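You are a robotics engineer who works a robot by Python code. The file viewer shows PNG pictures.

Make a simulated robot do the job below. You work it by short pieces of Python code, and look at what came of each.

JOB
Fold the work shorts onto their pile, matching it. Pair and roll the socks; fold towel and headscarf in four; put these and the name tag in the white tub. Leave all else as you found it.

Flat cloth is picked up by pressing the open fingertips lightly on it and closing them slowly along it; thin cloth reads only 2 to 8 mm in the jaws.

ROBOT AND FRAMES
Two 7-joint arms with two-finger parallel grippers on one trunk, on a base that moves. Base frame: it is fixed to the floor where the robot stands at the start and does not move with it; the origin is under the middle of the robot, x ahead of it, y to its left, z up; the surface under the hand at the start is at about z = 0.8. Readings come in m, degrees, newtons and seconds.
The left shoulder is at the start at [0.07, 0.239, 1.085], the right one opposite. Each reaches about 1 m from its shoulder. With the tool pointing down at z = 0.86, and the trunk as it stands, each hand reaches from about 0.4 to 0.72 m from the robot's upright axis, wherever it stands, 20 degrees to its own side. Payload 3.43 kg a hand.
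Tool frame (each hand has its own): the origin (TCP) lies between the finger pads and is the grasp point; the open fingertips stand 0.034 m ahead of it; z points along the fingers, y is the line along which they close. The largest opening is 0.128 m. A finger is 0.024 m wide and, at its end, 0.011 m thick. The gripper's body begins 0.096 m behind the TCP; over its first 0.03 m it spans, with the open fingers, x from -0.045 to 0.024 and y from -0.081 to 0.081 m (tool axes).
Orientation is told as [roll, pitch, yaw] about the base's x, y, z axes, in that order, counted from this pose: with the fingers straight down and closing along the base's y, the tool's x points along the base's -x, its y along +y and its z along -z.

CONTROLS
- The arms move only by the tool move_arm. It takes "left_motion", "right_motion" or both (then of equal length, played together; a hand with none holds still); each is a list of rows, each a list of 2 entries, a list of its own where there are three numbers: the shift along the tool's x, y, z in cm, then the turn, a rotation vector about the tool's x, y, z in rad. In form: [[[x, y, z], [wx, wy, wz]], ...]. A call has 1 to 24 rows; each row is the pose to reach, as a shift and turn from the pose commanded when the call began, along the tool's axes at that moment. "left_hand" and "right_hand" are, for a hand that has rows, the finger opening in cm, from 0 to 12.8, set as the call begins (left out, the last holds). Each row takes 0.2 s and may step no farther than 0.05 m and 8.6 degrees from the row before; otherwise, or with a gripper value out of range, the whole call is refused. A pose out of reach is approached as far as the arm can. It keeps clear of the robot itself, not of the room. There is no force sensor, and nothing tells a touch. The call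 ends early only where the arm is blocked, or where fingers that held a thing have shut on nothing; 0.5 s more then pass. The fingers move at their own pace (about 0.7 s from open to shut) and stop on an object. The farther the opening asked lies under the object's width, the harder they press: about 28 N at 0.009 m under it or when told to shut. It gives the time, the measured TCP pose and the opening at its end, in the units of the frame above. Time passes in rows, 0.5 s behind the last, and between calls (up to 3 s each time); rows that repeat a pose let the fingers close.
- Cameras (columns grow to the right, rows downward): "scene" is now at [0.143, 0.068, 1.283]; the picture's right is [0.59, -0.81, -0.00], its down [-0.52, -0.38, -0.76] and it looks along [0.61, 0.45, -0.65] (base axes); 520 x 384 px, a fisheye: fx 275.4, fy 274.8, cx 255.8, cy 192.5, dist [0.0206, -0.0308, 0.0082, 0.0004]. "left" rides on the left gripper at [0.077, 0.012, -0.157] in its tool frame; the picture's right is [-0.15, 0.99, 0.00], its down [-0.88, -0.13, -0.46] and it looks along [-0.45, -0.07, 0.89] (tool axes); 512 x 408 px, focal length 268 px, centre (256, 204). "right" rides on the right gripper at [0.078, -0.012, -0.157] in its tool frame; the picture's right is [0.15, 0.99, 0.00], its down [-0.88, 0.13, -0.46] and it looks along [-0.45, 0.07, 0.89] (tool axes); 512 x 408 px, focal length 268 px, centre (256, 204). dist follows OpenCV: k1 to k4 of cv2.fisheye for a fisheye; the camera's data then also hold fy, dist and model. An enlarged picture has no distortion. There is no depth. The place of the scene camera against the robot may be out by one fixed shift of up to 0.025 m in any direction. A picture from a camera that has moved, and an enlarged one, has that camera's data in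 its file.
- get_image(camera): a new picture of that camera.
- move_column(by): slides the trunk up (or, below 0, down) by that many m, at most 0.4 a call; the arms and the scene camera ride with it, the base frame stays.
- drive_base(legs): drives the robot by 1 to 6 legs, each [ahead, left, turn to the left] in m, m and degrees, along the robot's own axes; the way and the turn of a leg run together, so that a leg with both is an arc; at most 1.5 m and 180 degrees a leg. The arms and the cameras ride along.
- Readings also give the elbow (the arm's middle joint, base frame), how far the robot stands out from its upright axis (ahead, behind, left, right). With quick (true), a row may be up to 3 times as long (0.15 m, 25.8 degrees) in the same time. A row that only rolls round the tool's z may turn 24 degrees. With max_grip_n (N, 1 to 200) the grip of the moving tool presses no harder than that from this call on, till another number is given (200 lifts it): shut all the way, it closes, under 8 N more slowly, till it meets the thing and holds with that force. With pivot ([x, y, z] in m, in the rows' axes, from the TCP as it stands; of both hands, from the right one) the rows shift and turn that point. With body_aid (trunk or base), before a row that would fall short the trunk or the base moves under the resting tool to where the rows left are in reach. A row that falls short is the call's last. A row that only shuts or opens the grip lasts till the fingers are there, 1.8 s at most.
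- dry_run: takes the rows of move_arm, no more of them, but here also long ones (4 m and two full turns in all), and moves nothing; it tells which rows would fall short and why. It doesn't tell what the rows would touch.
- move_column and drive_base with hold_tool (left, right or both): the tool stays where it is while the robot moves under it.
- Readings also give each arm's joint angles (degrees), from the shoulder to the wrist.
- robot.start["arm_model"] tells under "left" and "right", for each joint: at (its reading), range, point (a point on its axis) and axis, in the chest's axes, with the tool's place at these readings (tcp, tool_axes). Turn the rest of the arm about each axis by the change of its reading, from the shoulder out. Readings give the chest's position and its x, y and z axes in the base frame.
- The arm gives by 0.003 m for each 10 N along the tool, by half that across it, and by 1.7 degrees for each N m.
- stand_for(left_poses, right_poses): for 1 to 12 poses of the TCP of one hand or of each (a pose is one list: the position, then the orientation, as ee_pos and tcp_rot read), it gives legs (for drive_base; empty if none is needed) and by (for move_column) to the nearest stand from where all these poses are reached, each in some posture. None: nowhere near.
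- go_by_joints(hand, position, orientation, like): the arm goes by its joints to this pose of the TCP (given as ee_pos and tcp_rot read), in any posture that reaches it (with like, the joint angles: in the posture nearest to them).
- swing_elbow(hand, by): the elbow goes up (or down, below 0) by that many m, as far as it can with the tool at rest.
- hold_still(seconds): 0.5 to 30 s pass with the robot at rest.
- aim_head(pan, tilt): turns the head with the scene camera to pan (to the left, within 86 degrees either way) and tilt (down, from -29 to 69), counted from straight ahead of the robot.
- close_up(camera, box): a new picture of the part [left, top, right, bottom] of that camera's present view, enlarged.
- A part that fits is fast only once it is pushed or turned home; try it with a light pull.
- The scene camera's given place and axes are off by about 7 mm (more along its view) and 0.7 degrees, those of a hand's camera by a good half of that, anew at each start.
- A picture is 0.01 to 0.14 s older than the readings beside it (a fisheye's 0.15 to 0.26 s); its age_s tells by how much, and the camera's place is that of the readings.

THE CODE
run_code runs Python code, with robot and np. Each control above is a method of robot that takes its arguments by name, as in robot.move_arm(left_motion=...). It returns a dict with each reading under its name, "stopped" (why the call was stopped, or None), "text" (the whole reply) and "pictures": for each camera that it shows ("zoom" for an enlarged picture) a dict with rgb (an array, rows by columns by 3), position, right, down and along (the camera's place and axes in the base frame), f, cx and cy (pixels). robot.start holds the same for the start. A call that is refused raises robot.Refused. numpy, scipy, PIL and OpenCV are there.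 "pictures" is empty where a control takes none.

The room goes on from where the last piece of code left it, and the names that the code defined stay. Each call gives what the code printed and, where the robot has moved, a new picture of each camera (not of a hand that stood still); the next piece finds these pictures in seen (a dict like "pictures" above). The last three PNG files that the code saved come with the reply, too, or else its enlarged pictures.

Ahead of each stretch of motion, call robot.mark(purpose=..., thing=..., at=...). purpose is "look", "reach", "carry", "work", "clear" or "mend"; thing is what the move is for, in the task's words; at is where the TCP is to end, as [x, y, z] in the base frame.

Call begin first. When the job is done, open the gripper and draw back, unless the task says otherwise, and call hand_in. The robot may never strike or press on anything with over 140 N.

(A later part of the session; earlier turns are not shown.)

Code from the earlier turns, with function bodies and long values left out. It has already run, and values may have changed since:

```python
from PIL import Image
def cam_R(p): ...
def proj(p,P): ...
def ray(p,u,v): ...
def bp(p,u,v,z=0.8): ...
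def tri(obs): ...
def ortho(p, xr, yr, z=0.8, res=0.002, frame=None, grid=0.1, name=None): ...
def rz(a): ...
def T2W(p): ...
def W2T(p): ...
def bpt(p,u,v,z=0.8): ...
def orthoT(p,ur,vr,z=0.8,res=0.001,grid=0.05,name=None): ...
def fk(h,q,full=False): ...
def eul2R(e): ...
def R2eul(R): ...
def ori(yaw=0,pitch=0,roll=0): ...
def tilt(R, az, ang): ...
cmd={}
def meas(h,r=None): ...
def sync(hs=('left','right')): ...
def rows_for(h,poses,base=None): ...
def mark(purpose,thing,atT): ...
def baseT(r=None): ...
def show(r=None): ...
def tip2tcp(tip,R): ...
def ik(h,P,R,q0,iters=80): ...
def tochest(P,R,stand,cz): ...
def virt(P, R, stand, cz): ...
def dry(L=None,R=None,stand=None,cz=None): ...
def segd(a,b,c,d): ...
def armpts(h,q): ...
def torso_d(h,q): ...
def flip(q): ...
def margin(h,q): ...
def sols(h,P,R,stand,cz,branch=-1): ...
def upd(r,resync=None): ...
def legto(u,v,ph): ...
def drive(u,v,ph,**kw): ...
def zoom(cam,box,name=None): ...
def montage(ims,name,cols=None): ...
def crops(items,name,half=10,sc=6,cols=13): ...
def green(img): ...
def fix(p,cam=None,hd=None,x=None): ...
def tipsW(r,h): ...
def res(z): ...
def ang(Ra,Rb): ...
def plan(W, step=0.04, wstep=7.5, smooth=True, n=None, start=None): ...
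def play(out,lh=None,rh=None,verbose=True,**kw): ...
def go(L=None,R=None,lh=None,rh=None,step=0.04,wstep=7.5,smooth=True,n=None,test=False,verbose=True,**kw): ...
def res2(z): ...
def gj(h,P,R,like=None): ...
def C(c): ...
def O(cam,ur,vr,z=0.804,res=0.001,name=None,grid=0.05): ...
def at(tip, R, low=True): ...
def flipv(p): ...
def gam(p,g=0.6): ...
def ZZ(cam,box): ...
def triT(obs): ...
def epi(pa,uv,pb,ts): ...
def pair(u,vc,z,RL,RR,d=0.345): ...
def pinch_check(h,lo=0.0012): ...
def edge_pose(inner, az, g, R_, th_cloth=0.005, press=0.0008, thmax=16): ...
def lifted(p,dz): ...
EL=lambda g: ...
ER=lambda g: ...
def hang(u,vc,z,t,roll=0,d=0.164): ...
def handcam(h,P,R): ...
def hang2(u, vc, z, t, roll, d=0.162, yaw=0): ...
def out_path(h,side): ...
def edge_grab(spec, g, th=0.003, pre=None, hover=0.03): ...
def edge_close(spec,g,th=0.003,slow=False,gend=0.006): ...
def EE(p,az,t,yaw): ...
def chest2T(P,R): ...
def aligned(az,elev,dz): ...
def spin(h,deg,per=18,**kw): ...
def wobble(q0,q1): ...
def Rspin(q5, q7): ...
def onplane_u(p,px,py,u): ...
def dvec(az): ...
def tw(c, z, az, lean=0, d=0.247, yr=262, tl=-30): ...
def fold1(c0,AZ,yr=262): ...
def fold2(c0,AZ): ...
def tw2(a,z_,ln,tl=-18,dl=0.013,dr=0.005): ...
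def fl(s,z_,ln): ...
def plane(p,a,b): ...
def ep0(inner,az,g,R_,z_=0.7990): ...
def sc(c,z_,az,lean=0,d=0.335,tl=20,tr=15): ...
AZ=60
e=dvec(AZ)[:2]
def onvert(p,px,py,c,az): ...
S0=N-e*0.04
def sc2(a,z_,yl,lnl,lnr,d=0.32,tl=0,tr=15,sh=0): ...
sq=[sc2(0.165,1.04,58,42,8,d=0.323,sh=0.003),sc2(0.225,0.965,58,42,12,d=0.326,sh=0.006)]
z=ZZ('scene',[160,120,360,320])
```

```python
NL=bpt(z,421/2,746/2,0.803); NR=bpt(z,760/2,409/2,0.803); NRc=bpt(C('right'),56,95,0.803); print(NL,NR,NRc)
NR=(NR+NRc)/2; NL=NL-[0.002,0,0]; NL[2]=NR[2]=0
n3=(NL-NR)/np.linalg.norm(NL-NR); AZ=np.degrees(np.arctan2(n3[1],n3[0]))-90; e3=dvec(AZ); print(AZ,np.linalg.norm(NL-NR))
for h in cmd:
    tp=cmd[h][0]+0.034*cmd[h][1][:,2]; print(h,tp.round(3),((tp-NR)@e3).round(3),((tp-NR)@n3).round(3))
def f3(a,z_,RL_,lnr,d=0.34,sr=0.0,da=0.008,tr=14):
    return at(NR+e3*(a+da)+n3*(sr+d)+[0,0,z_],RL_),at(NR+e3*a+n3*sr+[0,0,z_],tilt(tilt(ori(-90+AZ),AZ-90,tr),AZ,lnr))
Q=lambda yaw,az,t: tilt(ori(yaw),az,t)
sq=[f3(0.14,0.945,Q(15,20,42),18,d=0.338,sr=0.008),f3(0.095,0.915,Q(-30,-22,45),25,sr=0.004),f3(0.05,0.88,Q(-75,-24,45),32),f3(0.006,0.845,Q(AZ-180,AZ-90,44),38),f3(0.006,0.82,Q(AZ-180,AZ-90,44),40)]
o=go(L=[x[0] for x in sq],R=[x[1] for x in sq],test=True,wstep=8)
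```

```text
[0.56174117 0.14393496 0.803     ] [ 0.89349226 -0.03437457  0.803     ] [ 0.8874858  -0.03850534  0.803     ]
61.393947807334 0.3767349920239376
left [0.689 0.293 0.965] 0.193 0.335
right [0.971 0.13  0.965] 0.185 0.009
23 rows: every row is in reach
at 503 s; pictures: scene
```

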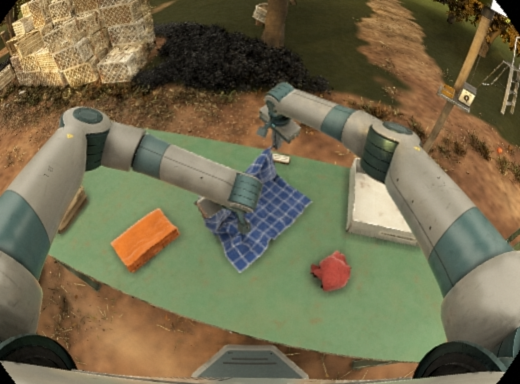

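```python
def boxpts(x,y,z_,n=7):
    g_=np.stack(np.meshgrid(np.linspace(*x,n),np.linspace(*y,n),np.linspace(*z_,n)),-1).reshape(-1,3); return g_
def grip_pts(h,gap=0.02):
    sy=0.012 if h=='left' else -0.012
    P=[boxpts((-0.045,0.03),(-0.085,0.085),(-0.165,-0.096),9),boxpts((-0.085,-0.04),(-0.028,0.028),(-0.21,-0.15),4),boxpts((0.055,0.115),(sy-0.025,sy+0.025),(-0.205,-0.145),4),boxpts((-0.05,0.05),(-0.05,0.05),(-0.30,-0.165),4)]
    for s_ in(1,-1):
        P+= [boxpts((-0.012,0.012),sorted((s_*gap/2,s_*(gap/2+0.011))),(0.01,0.034),3),boxpts((-0.015,0.015),sorted((s_*gap/2,s_*(gap/2+0.024))),(-0.096,0.01),5)]
    return np.concatenate(P)
TUB=[(0.795,1.092,-0.552,-0.172)]
def tub_clear(h,p,gap=0.02,t=0.012,zr=0.882):
    X=grip_pts(h,gap)@p[1].T+p[0]; u0,u1,v0,v1=TUB[0]; best=9
    for b in((u0,u0+t,v0,v1),(u1-t,u1,v0,v1),(u0,u1,v0,v0+t),(u0,u1,v1-t,v1)):
        d=np.stack([np.maximum(0,np.maximum(b[0]-X[:,0],X[:,0]-b[1])),np.maximum(0,np.maximum(b[2]-X[:,1],X[:,1]-b[3])),np.maximum(0,X[:,2]-zr)],1)
        best=min(best,np.linalg.norm(d,axis=1).min())
    return round(float(best),3)
for ln in(25,30,35,40): print(ln,tub_clear('right',f3(0.006,0.818,np.eye(3),ln)[1]),tub_clear('right',f3(-0.015,0.825,np.eye(3),ln)[1]))
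sq=[f3(0.14,0.945,Q(15,20,42),16,d=0.338,sr=0.008),f3(0.095,0.915,Q(-30,-22,45),21,sr=0.004),f3(0.05,0.88,Q(-75,-24,45),26),f3(0.006,0.845,Q(AZ-180,AZ-90,44),29)]
mark('work','headscarf',sq[-1][0][0])
go(L=[x[0] for x in sq],R=[x[1] for x in sq],wstep=8)
z=ZZ('scene',[170,130,350,310]); Image.fromarray(z['rgb']).resize((1040,1040),Image.LANCZOS).save('z1.png')
```

```text
25 0.029 0.028
30 0.016 0.015
35 0.005 0.003
40 0.0 0.0
left T [0.5774 0.1493 0.8696] rpy [  43.9    0.2 -118.5] gap 0.0021 err [-0.6 -0.6  0.1] q [61.1, 28.0, -126.1, 110.7, -11.8, -50.0, 4.0] elb [0.41 0.5  1.23]
right T [ 0.8784 -0.0407  0.8738] rpy [ 29.7 -12.3 -35.5] gap 0.0019 err [-0.1  0.6 -0.1] q [53.6, 37.0, -87.0, 78.9, 40.9, -39.7, 108.3] elb [ 0.6  -0.36  1.23]
base [ 1.300e-01 -1.000e-03  1.535e+01] chest z 1.4375 head [0.0, 52.0] t 508.4 stopped None
at 508 s; pictures: scene, right, left, z1.png
```

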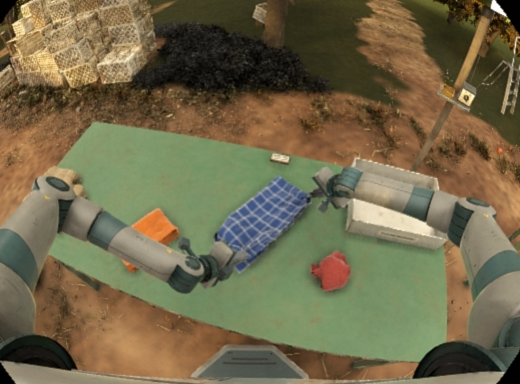

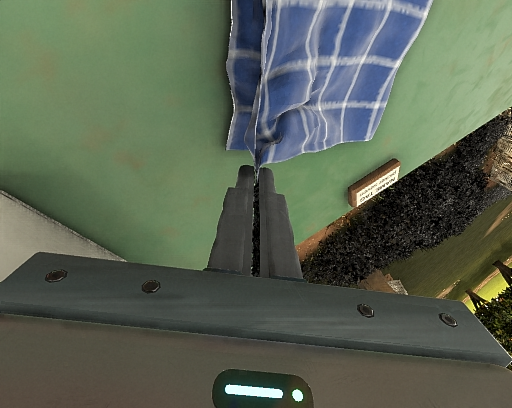

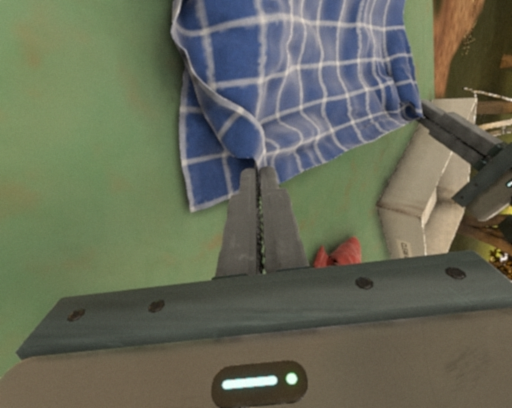

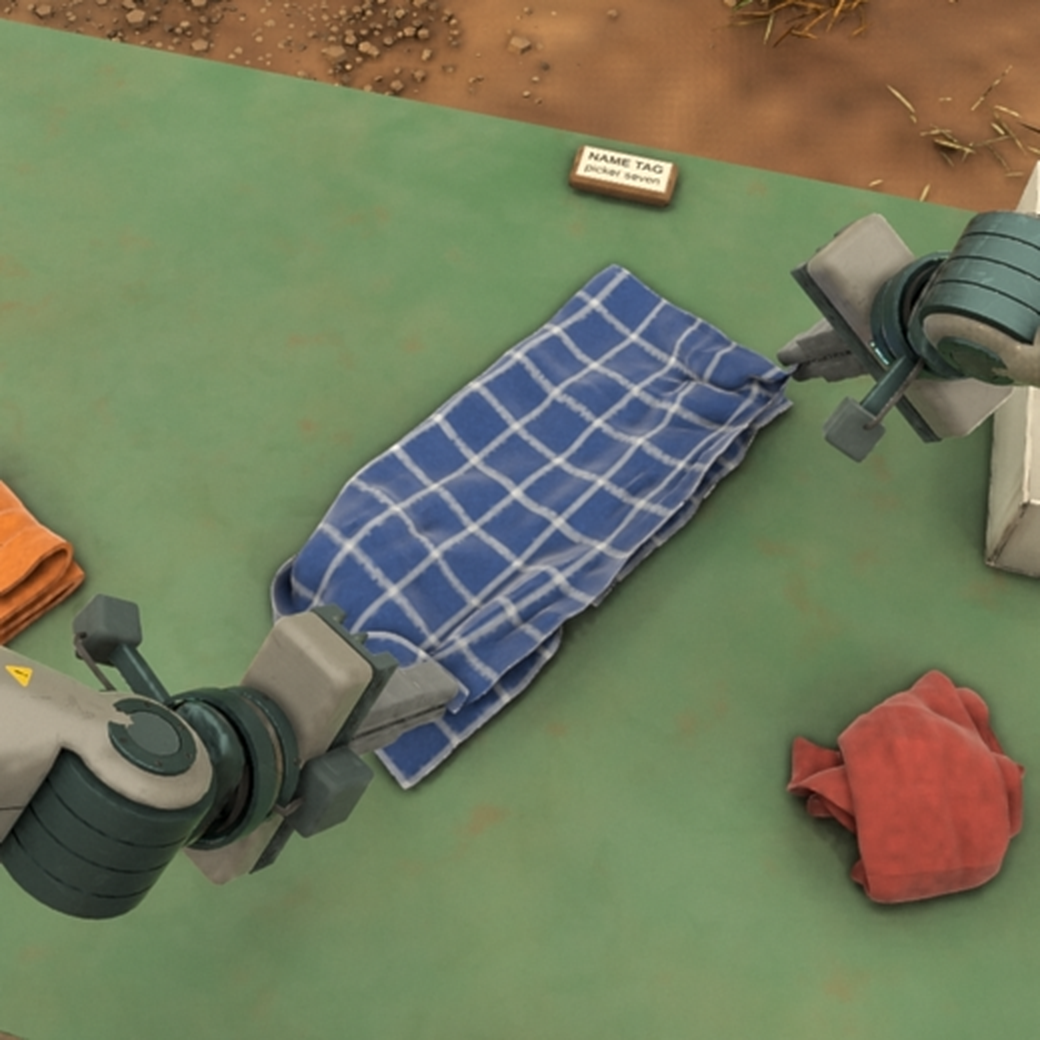

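```python
RLf=Q(AZ-180,AZ-90,44)
def f4(aL,nL,zL,aR,nR,zR,RL_=RLf,lnr=28):
    return at(NR+e3*aL+n3*nL+[0,0,zL],RL_),at(NR+e3*aR+n3*nR+[0,0,zR],tilt(tilt(ori(-90+AZ),AZ-90,14),AZ,lnr))
s0=f4(0.008,0.343,0.816,-0.001,0.0,0.8135); s1=f4(0.008,0.346,0.817,-0.003,-0.002,0.8155); s2=f4(0.008,0.385,0.822,-0.012,-0.02,0.826,lnr=24)
s3=(at(NR+e3*0.03+n3*0.42+[0,0,0.89],Q(-85,AZ-90,25)),at(NR+e3*0.03-n3*0.02+[0,0,0.90],Q(-28,0,14)))
t=dry([s0[0],s1[0],s2[0],s3[0]],[s0[1],s1[1],s2[1],s3[1]]); print(t,[tub_clear('right',s[1]) for s in(s0,s1,s2,s3)])
if t.startswith('every'):
    go(L=[s0[0]],R=[s0[1]],step=0.016,verbose=False)
    mark('clear','headscarf',s3[0][0])
    play({'left':[s1[0],s1[0]],'right':[s1[1],s1[1]]},lh=1.0,rh=1.0,verbose=False)
    go(L=[s2[0]+(0.015,),s3[0]],R=[s2[1]+(0.015,),s3[1]])
    z=ZZ('scene',[180,140,340,300]); Image.fromarray(z['rgb']).resize((1040,1040),Image.LANCZOS).save('z1.png')
```

```text
every row is in reach [0.014, 0.015, 0.029, 0.122]
left T [0.5239 0.1977 0.9209] rpy [ 21.2 -13.5 -87.3] gap 0.0101 err [ 0.4 -0.2  0.1] q [67.6, 34.9, -121.0, 124.1, 21.3, -57.6, 15.2] elb [0.4  0.55 1.28]
right T [ 0.9144 -0.0197  0.9329] rpy [  6.8 -12.2 -28.7] gap 0.0097 err [ 0.2 -0.  -0.1] q [67.4, 25.6, -92.2, 65.0, 62.7, -63.5, 90.5] elb [ 0.66 -0.27  1.28]
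base [ 1.300e-01 -1.000e-03  1.535e+01] chest z 1.4383 head [0.0, 52.0] t 512.9 stopped None
at 513 s; pictures: scene, right, left, z1.png
```

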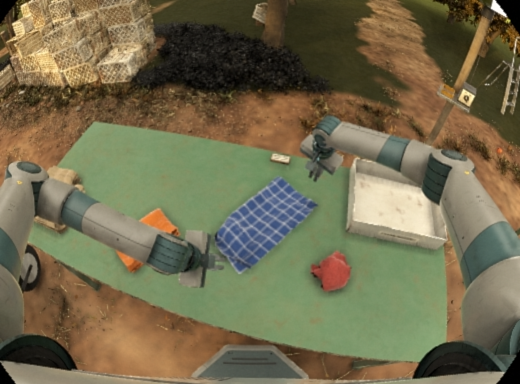

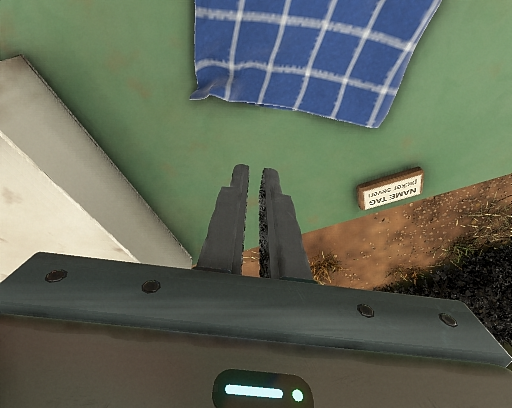

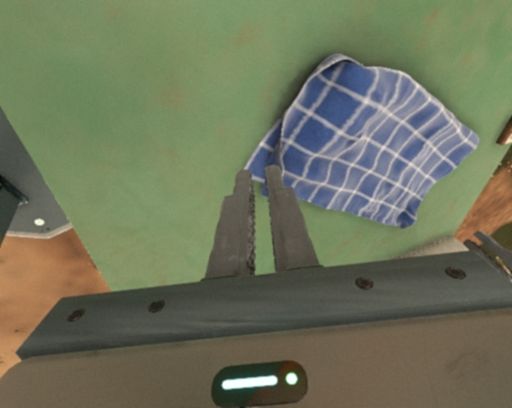

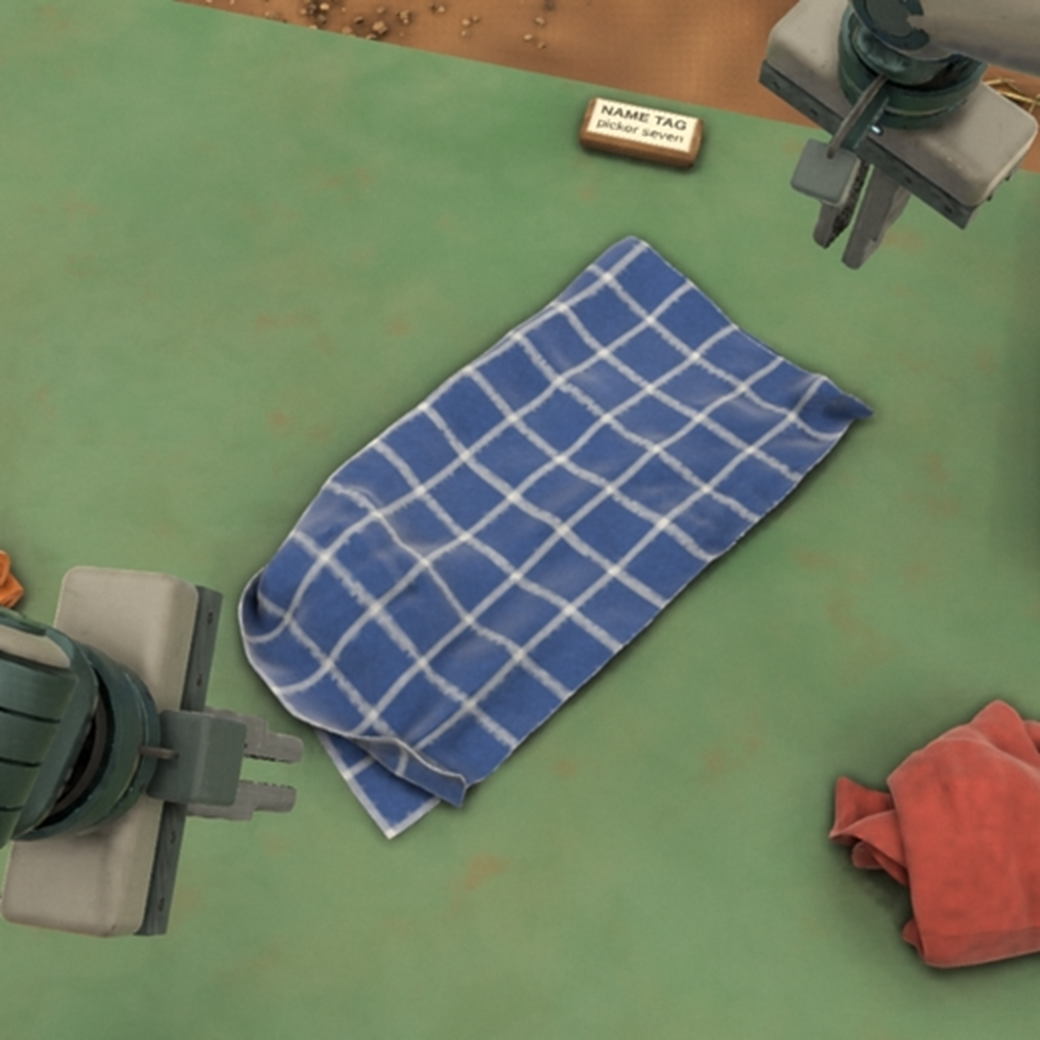

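```python
o=orthoT(z,(0.52,1.02),(-0.10,0.36),0.804,0.0005); (o if isinstance(o,Image.Image) else Image.fromarray(o)).save('z1.png')
zs=ZZ('scene',[208,222,268,282]); zl=ZZ('left',[235,45,395,215]); zr=ZZ('right',[180,50,280,130])
montage([Image.fromarray(zs['rgb']).resize((936,936),Image.LANCZOS),Image.fromarray(zl['rgb']).resize((922,734),Image.LANCZOS)],'z2.png'); montage([zr],'z3.png')
```

```text
at 513 s; pictures: z1.png, z2.png, z3.png
```

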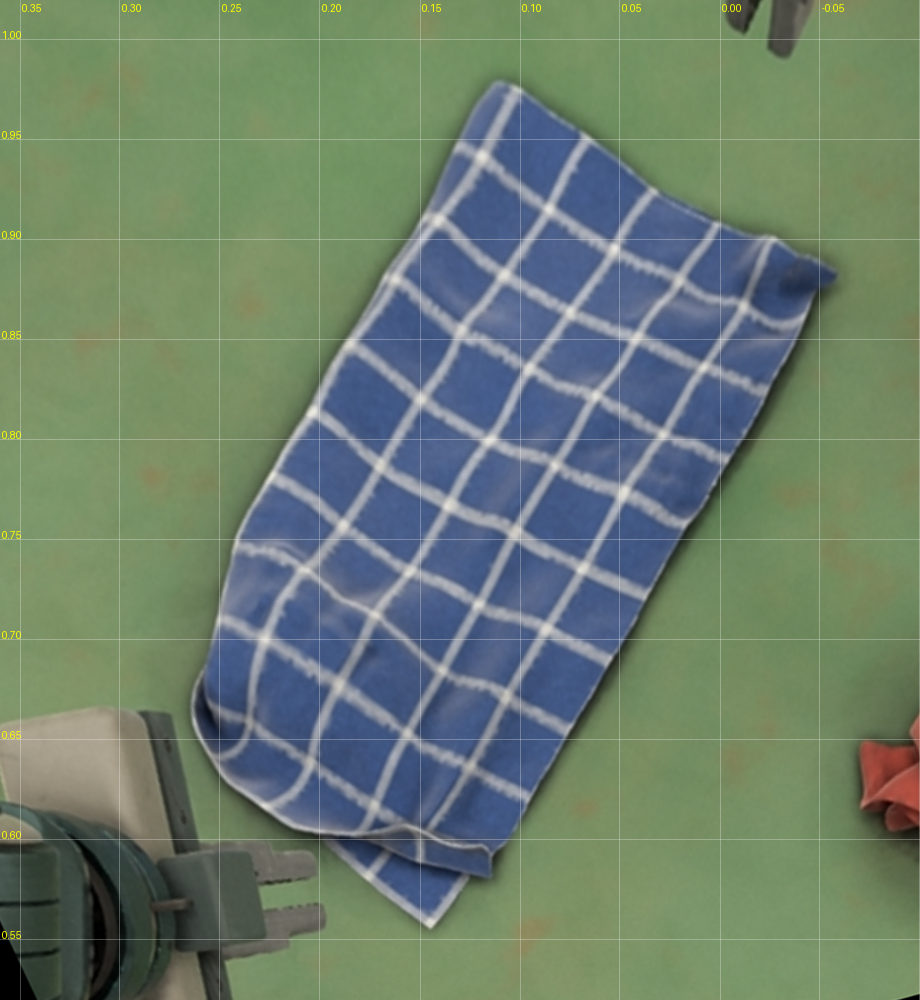

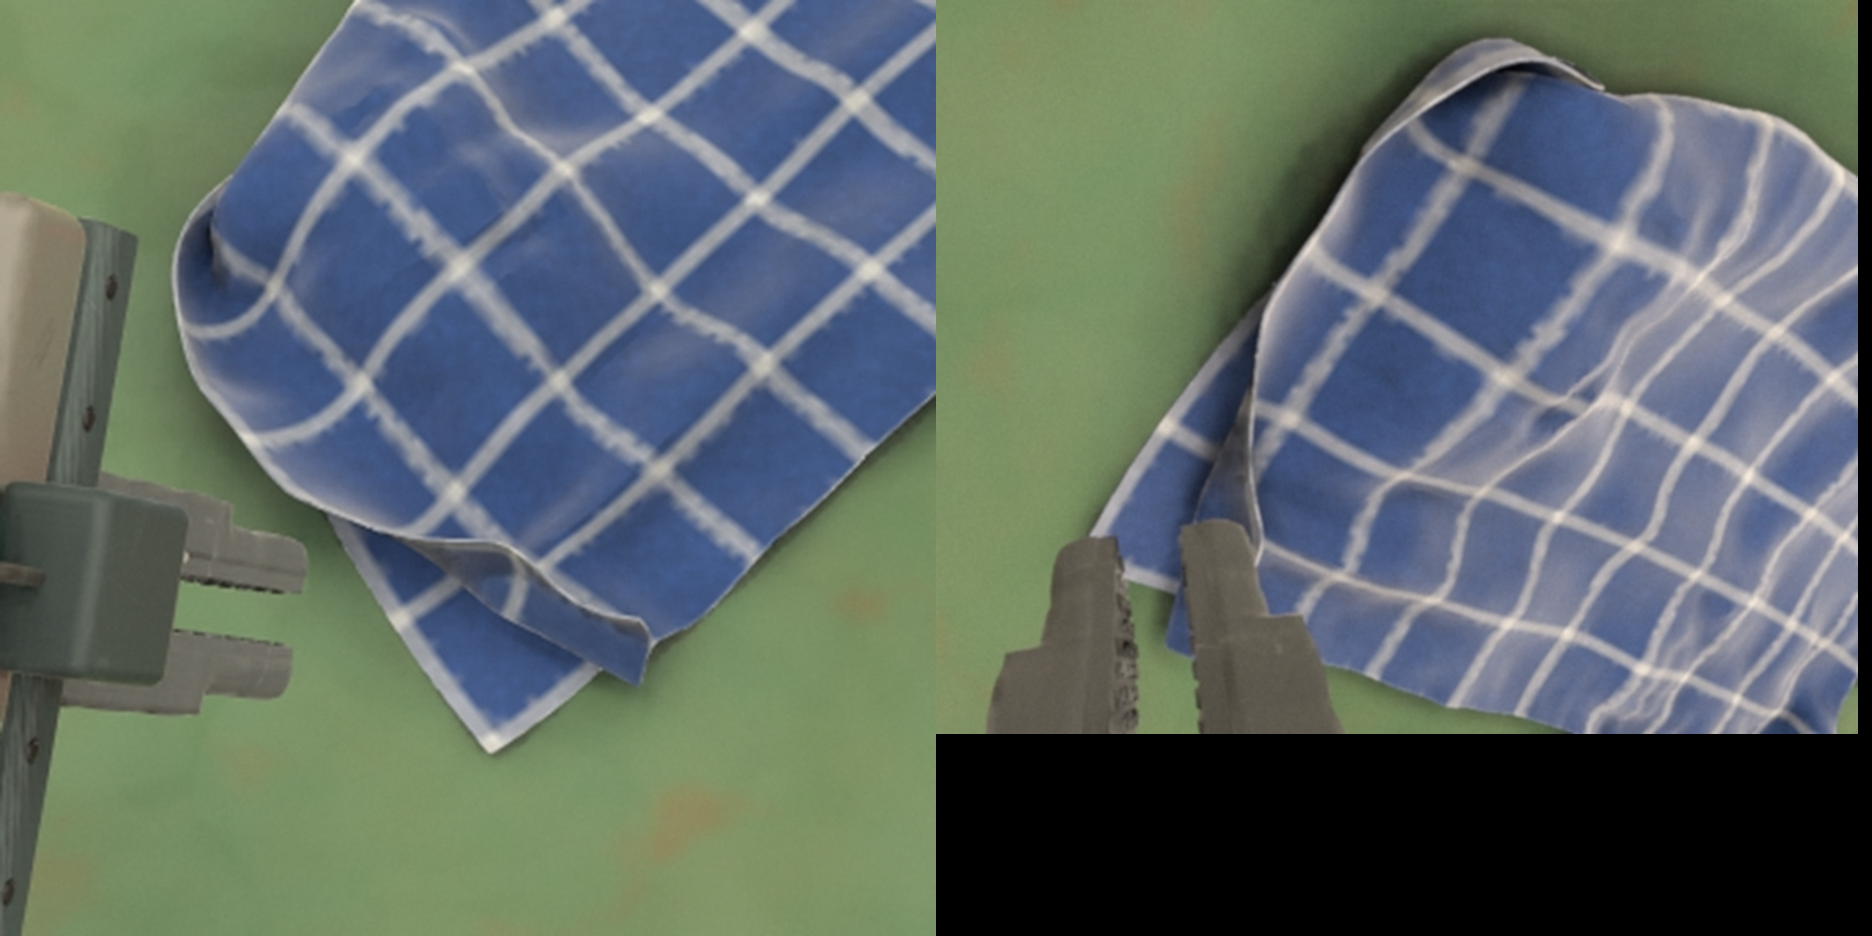

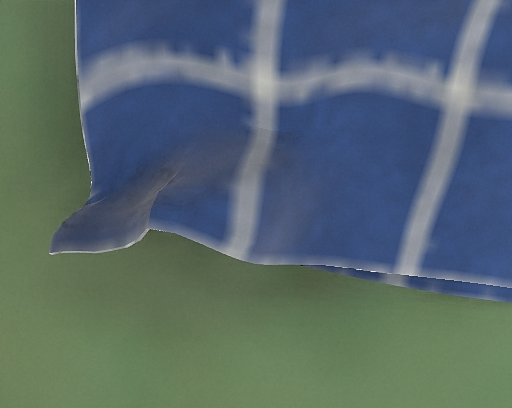

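```python
def PN(a,n_,z_): return NR+e3*a+n3*n_+[0,0,z_]
RLs=ori(AZ-90); RRa=ori(AZ)
anc=at(PN(0.07,0.125,0.7995),RRa)
sw=[at(PN(0.066,0.316,0.84),RLs),at(PN(0.066,0.316,0.802),RLs),at(PN(0.068,0.392,0.802),RLs),at(PN(0.07,0.40,0.86),RLs)]
RLh=tilt(ori(AZ+180),AZ+180,10); RRh=tilt(ori(AZ),AZ,12)
hl=at(PN(0.168,0.188,0.80),RLh); hr=at(PN(0.018,0.188,0.80),RRh)
Ls=sw+[lifted(hl,0.05),hl,lifted(hl,0.23)]
Rs=[lifted(anc,0.04),anc,anc,lifted(anc,0.03),lifted(hr,0.04),hr,lifted(hr,0.23)]
for cz in(1.38,1.34): print(cz,dry(Ls,Rs,baseT(),cz)[:500])
```

```text
1.38 every row is in reach
1.34 every row is in reach
at 513 s; pictures: scene
```

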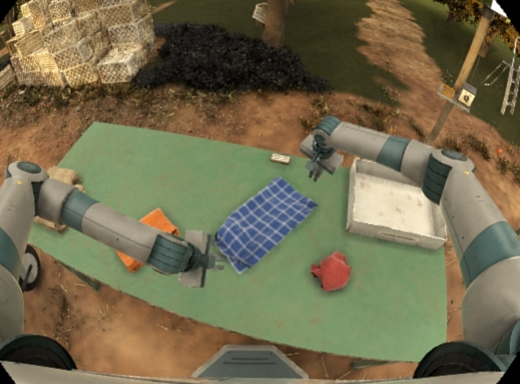

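```python
mark('reach','headscarf',anc[0])
go(L=[lifted(sw[1],0.095)],R=[lifted(anc,0.085)],lh=12.0,rh=4.6,wstep=8.2,verbose=False)
upd(robot.move_column(by=-0.06),('left','right'))
go(L=[lifted(sw[1],0.006),sw[1]+(0.01,)],R=[anc+(0.014,),anc],step=0.016)
mark('work','headscarf',sw[2][0])
go(L=[sw[2]],step=0.013,verbose=False)
go(L=[at(PN(0.075,0.405,0.83),RLs),at(PN(0.12,0.37,0.89),ori(AZ-115))],verbose=False); show()
z=ZZ('scene',[170,130,340,300]); Image.fromarray(z['rgb']).resize((1040,1040),Image.LANCZOS).save('z1.png')
```

```text
left T [0.6446 0.1724 0.8369] rpy [  0.3   0.1 -28.6] gap 0.1203 err [-0.  -0.4  0.9] q [66.7, 16.9, -104.6, 89.0, 66.1, -69.8, 35.7] elb [0.48 0.44 1.2 ]
right T [0.8146 0.0851 0.8353] rpy [ 0.  -0.1 61.3] gap 0.0456 err [0.3 0.2 1.8] q [68.0, 13.6, -100.1, 59.7, 77.9, -66.3, 4.4] elb [ 0.65 -0.18  1.22]
base [ 1.300e-01 -1.000e-03  1.535e+01] chest z 1.3783 head [0.0, 52.0] t 518.4 stopped None
left T [0.6234 0.2461 0.9234] rpy [ -0.1   0.1 -53.6] gap 0.1203 err [ 0.3  0.1 -0.6] q [76.9, 28.3, -106.6, 103.2, 72.6, -71.1, 10.8] elb [0.45 0.51 1.28]
right T [0.814  0.0867 0.8353] rpy [ 0.1 -0.1 61.2] gap 0.0454 err [-0.3  1.9  1.8] q [68.0, 13.6, -100.0, 59.7, 78.0, -66.3, 4.5] elb [ 0.65 -0.18  1.22]
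base [ 1.300e-01 -1.000e-03  1.535e+01] chest z 1.3783 head [0.0, 52.0] t 521.7 stopped None
at 522 s; pictures: scene, right, left, z1.png
```

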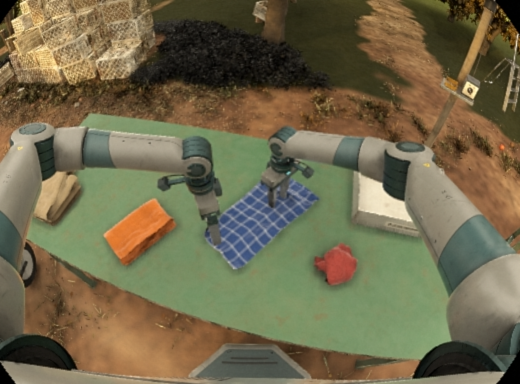

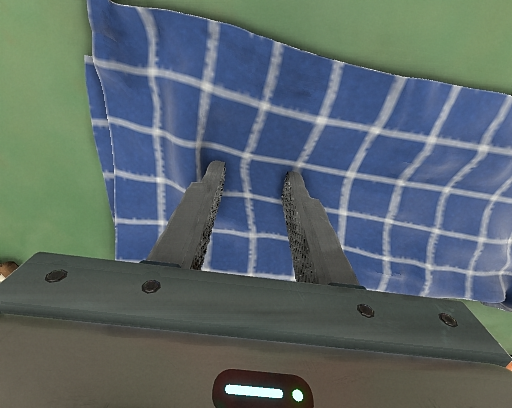

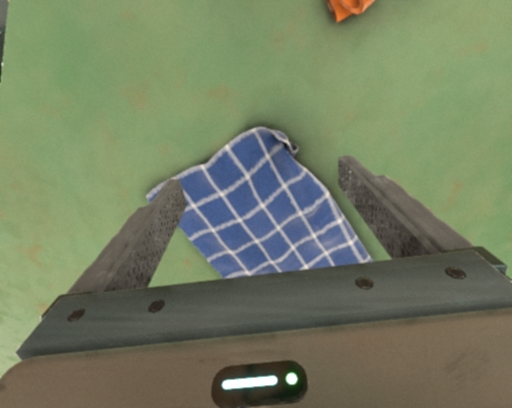

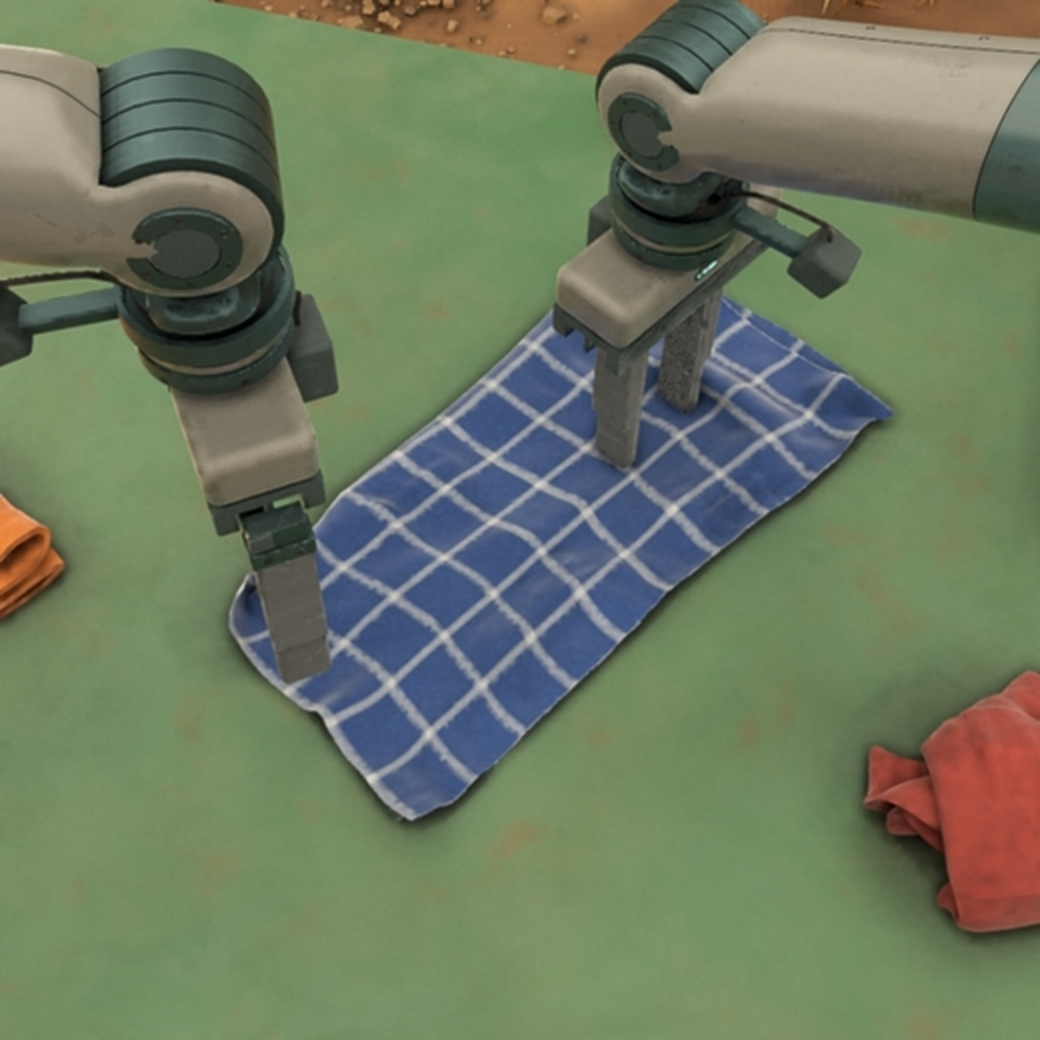

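```python
def an(P): P=np.array([P[0],P[1],0]); return np.round([(P-NR)@e3,(P-NR)@n3],3)
pr=C('right'); pl=C('left')
print('low corner',an(bpt(pr,84,56,0.803)),'top stripe1 end',an(bpt(pr,93,60,0.805)),'top corner',an(bpt(z,893/2,413/2,0.812)))
for px,py in((410,820),(475,778),(575,683),(667,590),(712,555),(810,485)): print('open edge',an(bpt(z,px/2,py/2,0.805)))
for px,py in((230,620),(252,578),(340,495),(440,418),(535,335)): print('fold',an(bpt(z,px/2,py/2,0.807)))
zr=ZZ('right',[60,0,220,130]); zl=ZZ('left',[130,110,320,230])
montage([Image.fromarray(a['rgb']).resize((922,734),Image.LANCZOS) for a in(zr,zl)],'z1.png')
o=orthoT(z,(0.52,1.02),(-0.10,0.36),0.804,0.0005); (o if isinstance(o,Image.Image) else Image.fromarray(o)).save('z2.png')
```

```text
low corner [0.004 0.011] top stripe1 end [0.005 0.017] top corner [-0.03   0.018]
open edge [-0.001  0.391]
open edge [-0.009  0.353]
open edge [-0.01   0.278]
open edge [-0.008  0.201]
open edge [-0.012  0.166]
open edge [-0.023  0.09 ]
fold [0.15  0.382]
fold [0.162 0.357]
fold [0.167 0.286]
fold [0.165 0.208]
fold [0.168 0.122]
at 522 s; pictures: z1.png, z2.png
```

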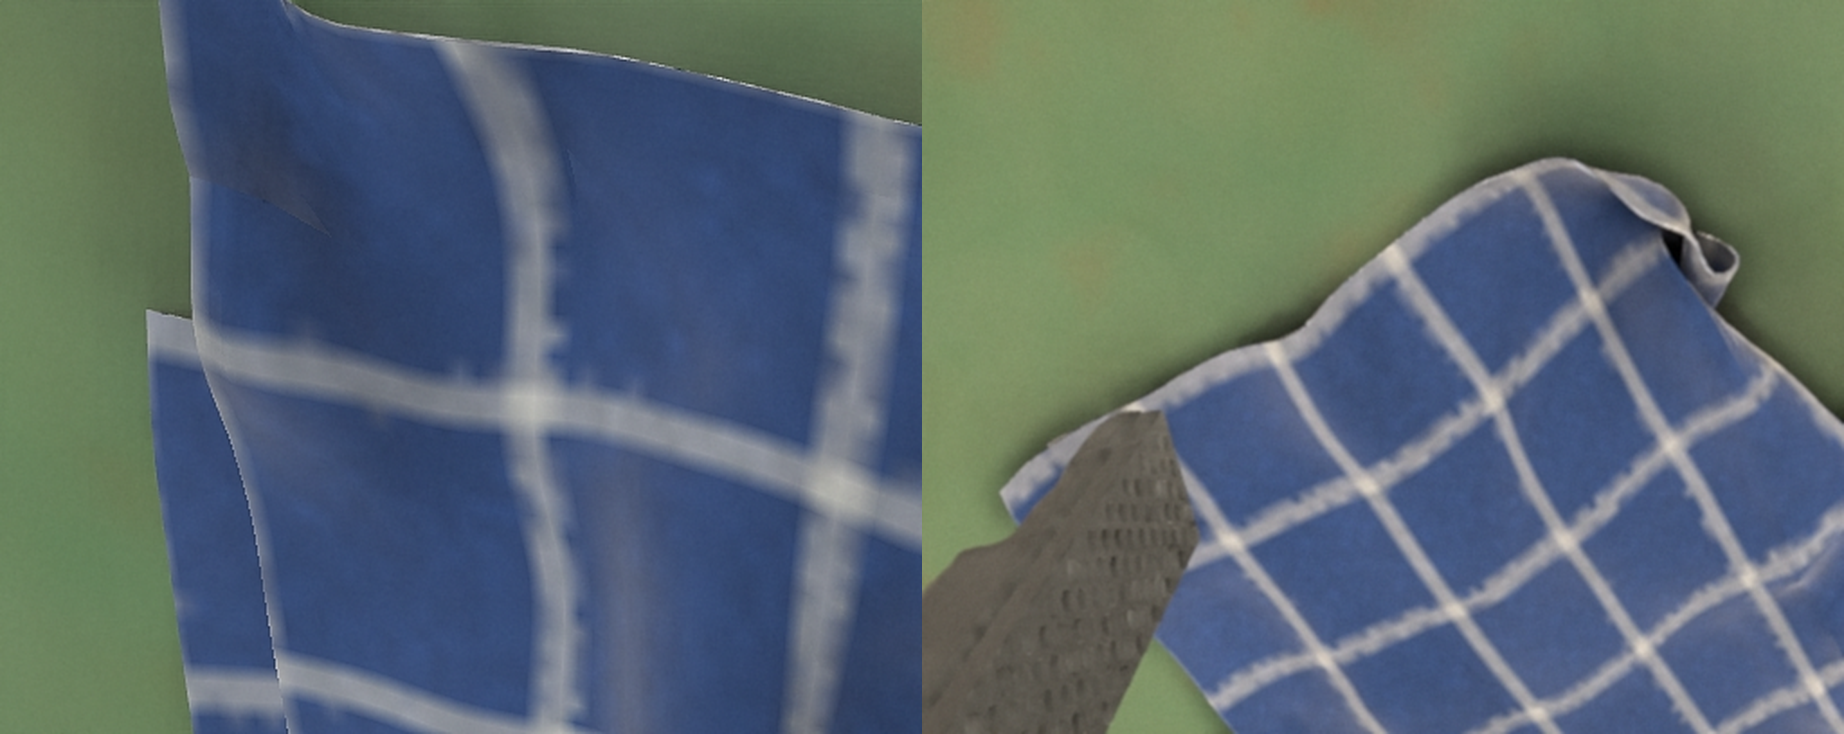

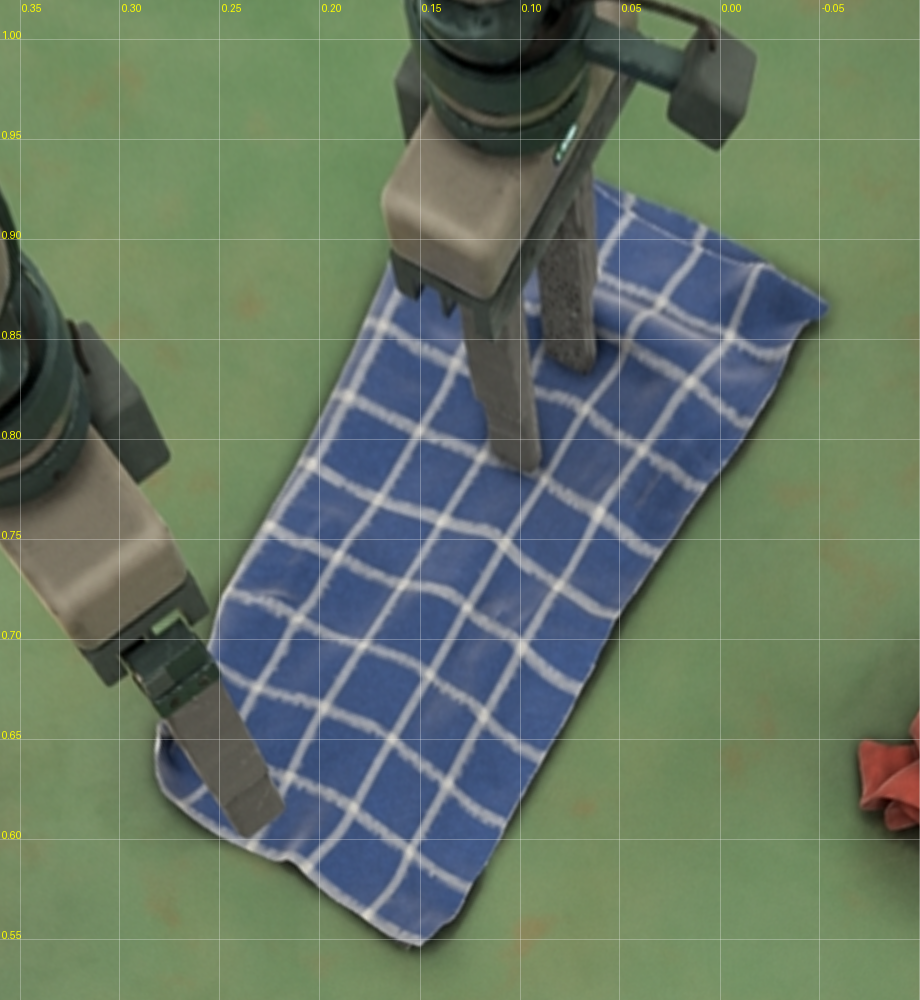

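```python
k2=512/922
for nm,pts in(('low',((146,310),(165,520),(188,730))),('top',((197,330),(245,480),(285,730)))):
    print(nm,[an(bpt(zr,x*k2,y*k2,0.803)).tolist() for x,y in pts])
print('low',[an(bpt(pr,x,y,0.803)).tolist() for x,y in((99,160),(107,200),(114,240))],'top',[an(bpt(pr,x,y,0.805)).tolist() for x,y in((113,160),(114,200),(115,240))])
for ln in(8,12,16):
    Rk=tilt(ori(AZ-90+12),AZ-90+12,ln)
    for cz in(1.378,1.34): print(ln,cz,dry(None,[at(PN(0.10,0.025,0.84),Rk),at(PN(0.105,0.025,0.80),Rk)],baseT(),cz)[:160])
```

```text
low [[0.003, 0.011], [0.024, 0.01], [0.048, 0.01]]
top [[0.004, 0.017], [0.019, 0.02], [0.047, 0.021]]
low [[0.07, 0.012], [0.103, 0.014], [0.141, 0.016]] top [[0.068, 0.023], [0.101, 0.021], [0.14, 0.018]]
8 1.378 every row is in reach
8 1.34 every row is in reach
12 1.378 every row is in reach
12 1.34 every row is in reach
16 1.378 every row is in reach
16 1.34 every row is in reach
at 522 s; pictures: scene
```

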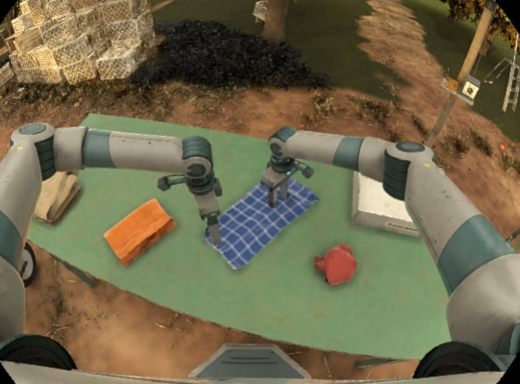

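```python
yk=AZ-90+12; gk=0.086
Rk=tilt(tilt(ori(yk),yk,8),yk+90,0.8)
f1=PN(0.058,0.0075,0); ck=f1+dvec(yk+90)*gk/2
pk=at((ck[0],ck[1],0.8005),Rk)
mark('mend','headscarf',pk[0])
go(R=[lifted(anc,0.025),lifted(pk,0.035),lifted(pk,0.012)],rh=gk*100,wstep=8.2)
zr=ZZ('right',[130,100,390,260]); Image.fromarray(zr['rgb']).resize((1024,816),Image.LANCZOS).save('z1.png')
```

```text
left T [0.6234 0.2467 0.9234] rpy [ -0.    0.1 -53.4] gap 0.1203 err [ 0.3  0.6 -0.6] q [76.9, 28.4, -106.6, 103.4, 72.4, -71.1, 11.2] elb [0.45 0.52 1.28]
right T [0.9195 0.0609 0.8444] rpy [  0.7  -7.8 -16.6] gap 0.0859 err [ 0.2  0.7 -1.8] q [67.5, 8.0, -94.2, 37.4, 74.2, -63.8, 66.6] elb [ 0.65 -0.14  1.21]
base [ 1.300e-01 -1.000e-03  1.535e+01] chest z 1.3784 head [0.0, 52.0] t 524.8 stopped None
at 525 s; pictures: scene, right, z1.png
```

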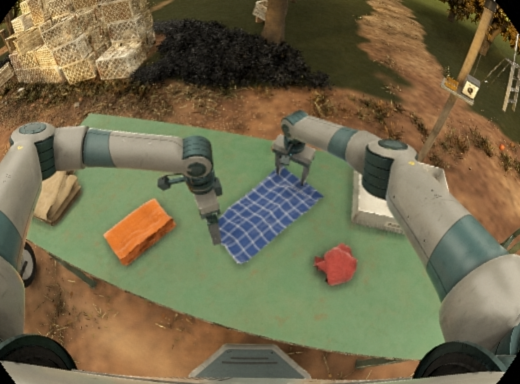

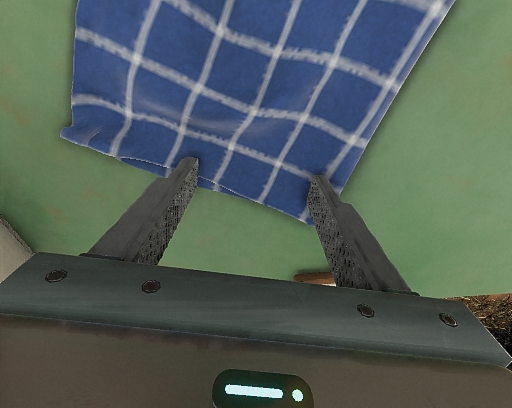

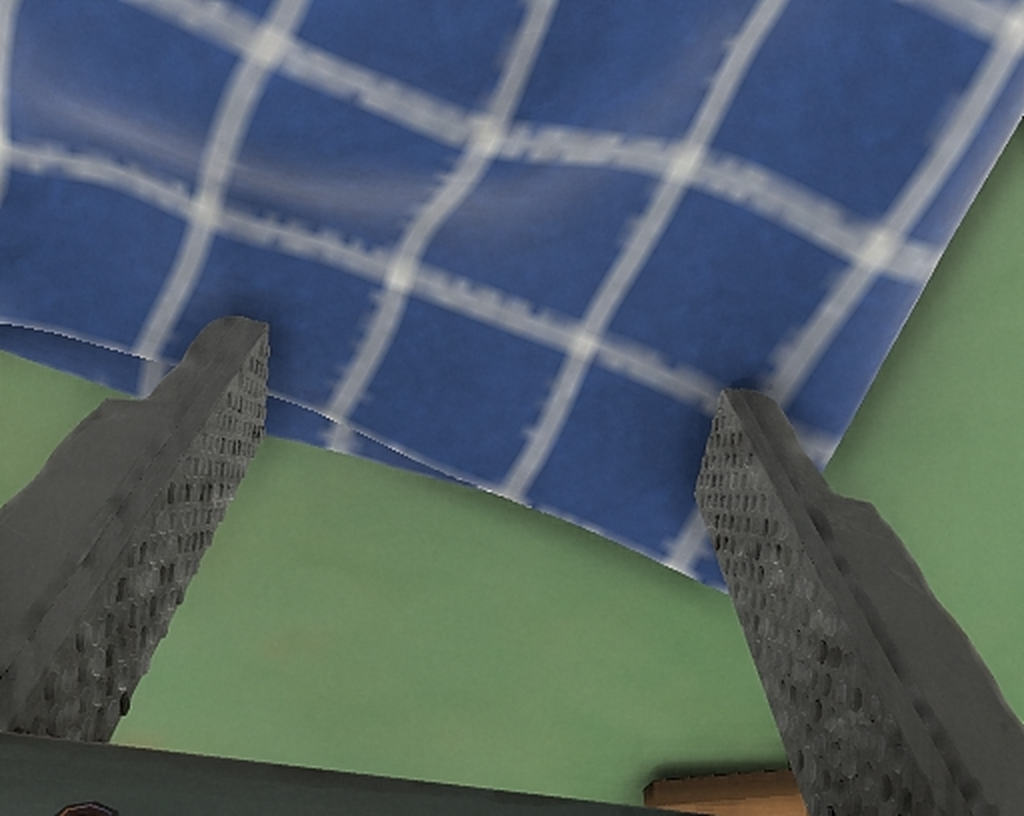

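```python
print('top',[an(bpt(zr,x/2,y/2,0.805)).tolist() for x,y in((0,322),(160,360),(270,392),(335,418))])
print('low',[an(bpt(zr,x/2,y/2,0.8025)).tolist() for x,y in((0,352),(140,395),(268,437),(335,450))])
print('tip corner',an(bpt(zr,250/2,319/2,0.8095)),an(bpt(zr,740/2,391/2,0.8105)),'fold',an(bpt(zr,825/2,468/2,0.806)),an(bpt(zr,940/2,260/2,0.806)))
pr=C('right'); print('corner',an(bpt(pr,60,134,0.81)))
z2=ZZ('right',[40,100,200,200]); montage([z2],'z1.png')
```

```text
top [[0.008, -0.001], [0.038, 0.002], [0.059, 0.003], [0.073, 0.001]]
low [[0.007, -0.009], [0.035, -0.009], [0.061, -0.009], [0.075, -0.008]]
tip corner [0.052 0.019] [0.144 0.038] fold [0.171 0.026] [0.167 0.073]
corner [-0.038  0.004]
at 525 s; pictures: z1.png
```

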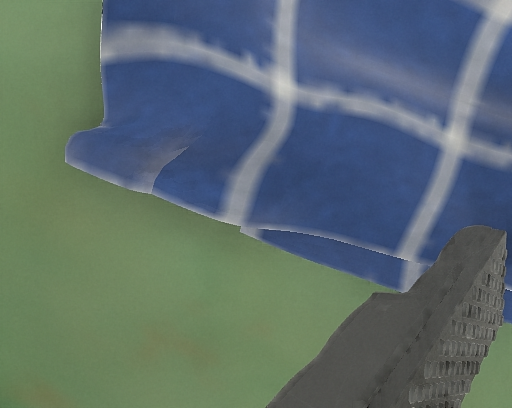

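```python
pk=(pk[0]-n3*0.0192+e3*0.001,pk[1]); pk=lifted(pk,0.0003)
play({'right':[lifted(pk,0.009),lifted(pk,0.003),pk]},verbose=True)
zr0=ZZ('right',[40,90,390,270])
play({'right':[pk]},rh=12.1,verbose=True)
zr1=ZZ('right',[40,90,390,270])
play({'right':[lifted(pk,0.012),lifted(pk,0.035)]},verbose=False)
zr=ZZ('right',[40,60,390,240])
montage([zr0,zr1,zr],'z1.png')
z=ZZ('scene',[190,140,340,290]); Image.fromarray(z['rgb']).resize((1040,1040),Image.LANCZOS).save('z2.png')
```

```text
left T [0.623  0.2472 0.9234] rpy [ -0.    0.1 -53.4] gap 0.1203 err [-0.1  1.1 -0.6] q [76.9, 28.4, -106.6, 103.2, 72.4, -71.1, 11.0] elb [0.45 0.52 1.28]
right T [0.9381 0.0529 0.8369] rpy [  0.3  -7.7 -16.4] gap 0.0859 err [1.4 1.  2.4] q [66.6, 2.2, -91.7, 21.5, 76.6, -62.3, 55.6] elb [ 0.63 -0.1   1.21]
base [ 1.300e-01 -1.000e-03  1.535e+01] chest z 1.3785 head [0.0, 52.0] t 526.0 stopped None
left T [0.6229 0.247  0.9235] rpy [ -0.    0.1 -53.4] gap 0.1203 err [-0.2  0.9 -0.5] q [76.9, 28.4, -106.6, 103.3, 72.4, -71.1, 11.1] elb [0.45 0.52 1.28]
right T [0.9376 0.0534 0.837 ] rpy [  0.3  -7.9 -16.4] gap 0.1203 err [1.  1.5 2.5] q [66.6, 2.5, -91.9, 22.5, 76.3, -62.4, 56.3] elb [ 0.63 -0.1   1.21]
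base [ 1.300e-01 -1.000e-03  1.535e+01] chest z 1.3784 head [0.0, 52.0] t 526.5 stopped None
at 528 s; pictures: scene, right, z1.png, z2.png
```

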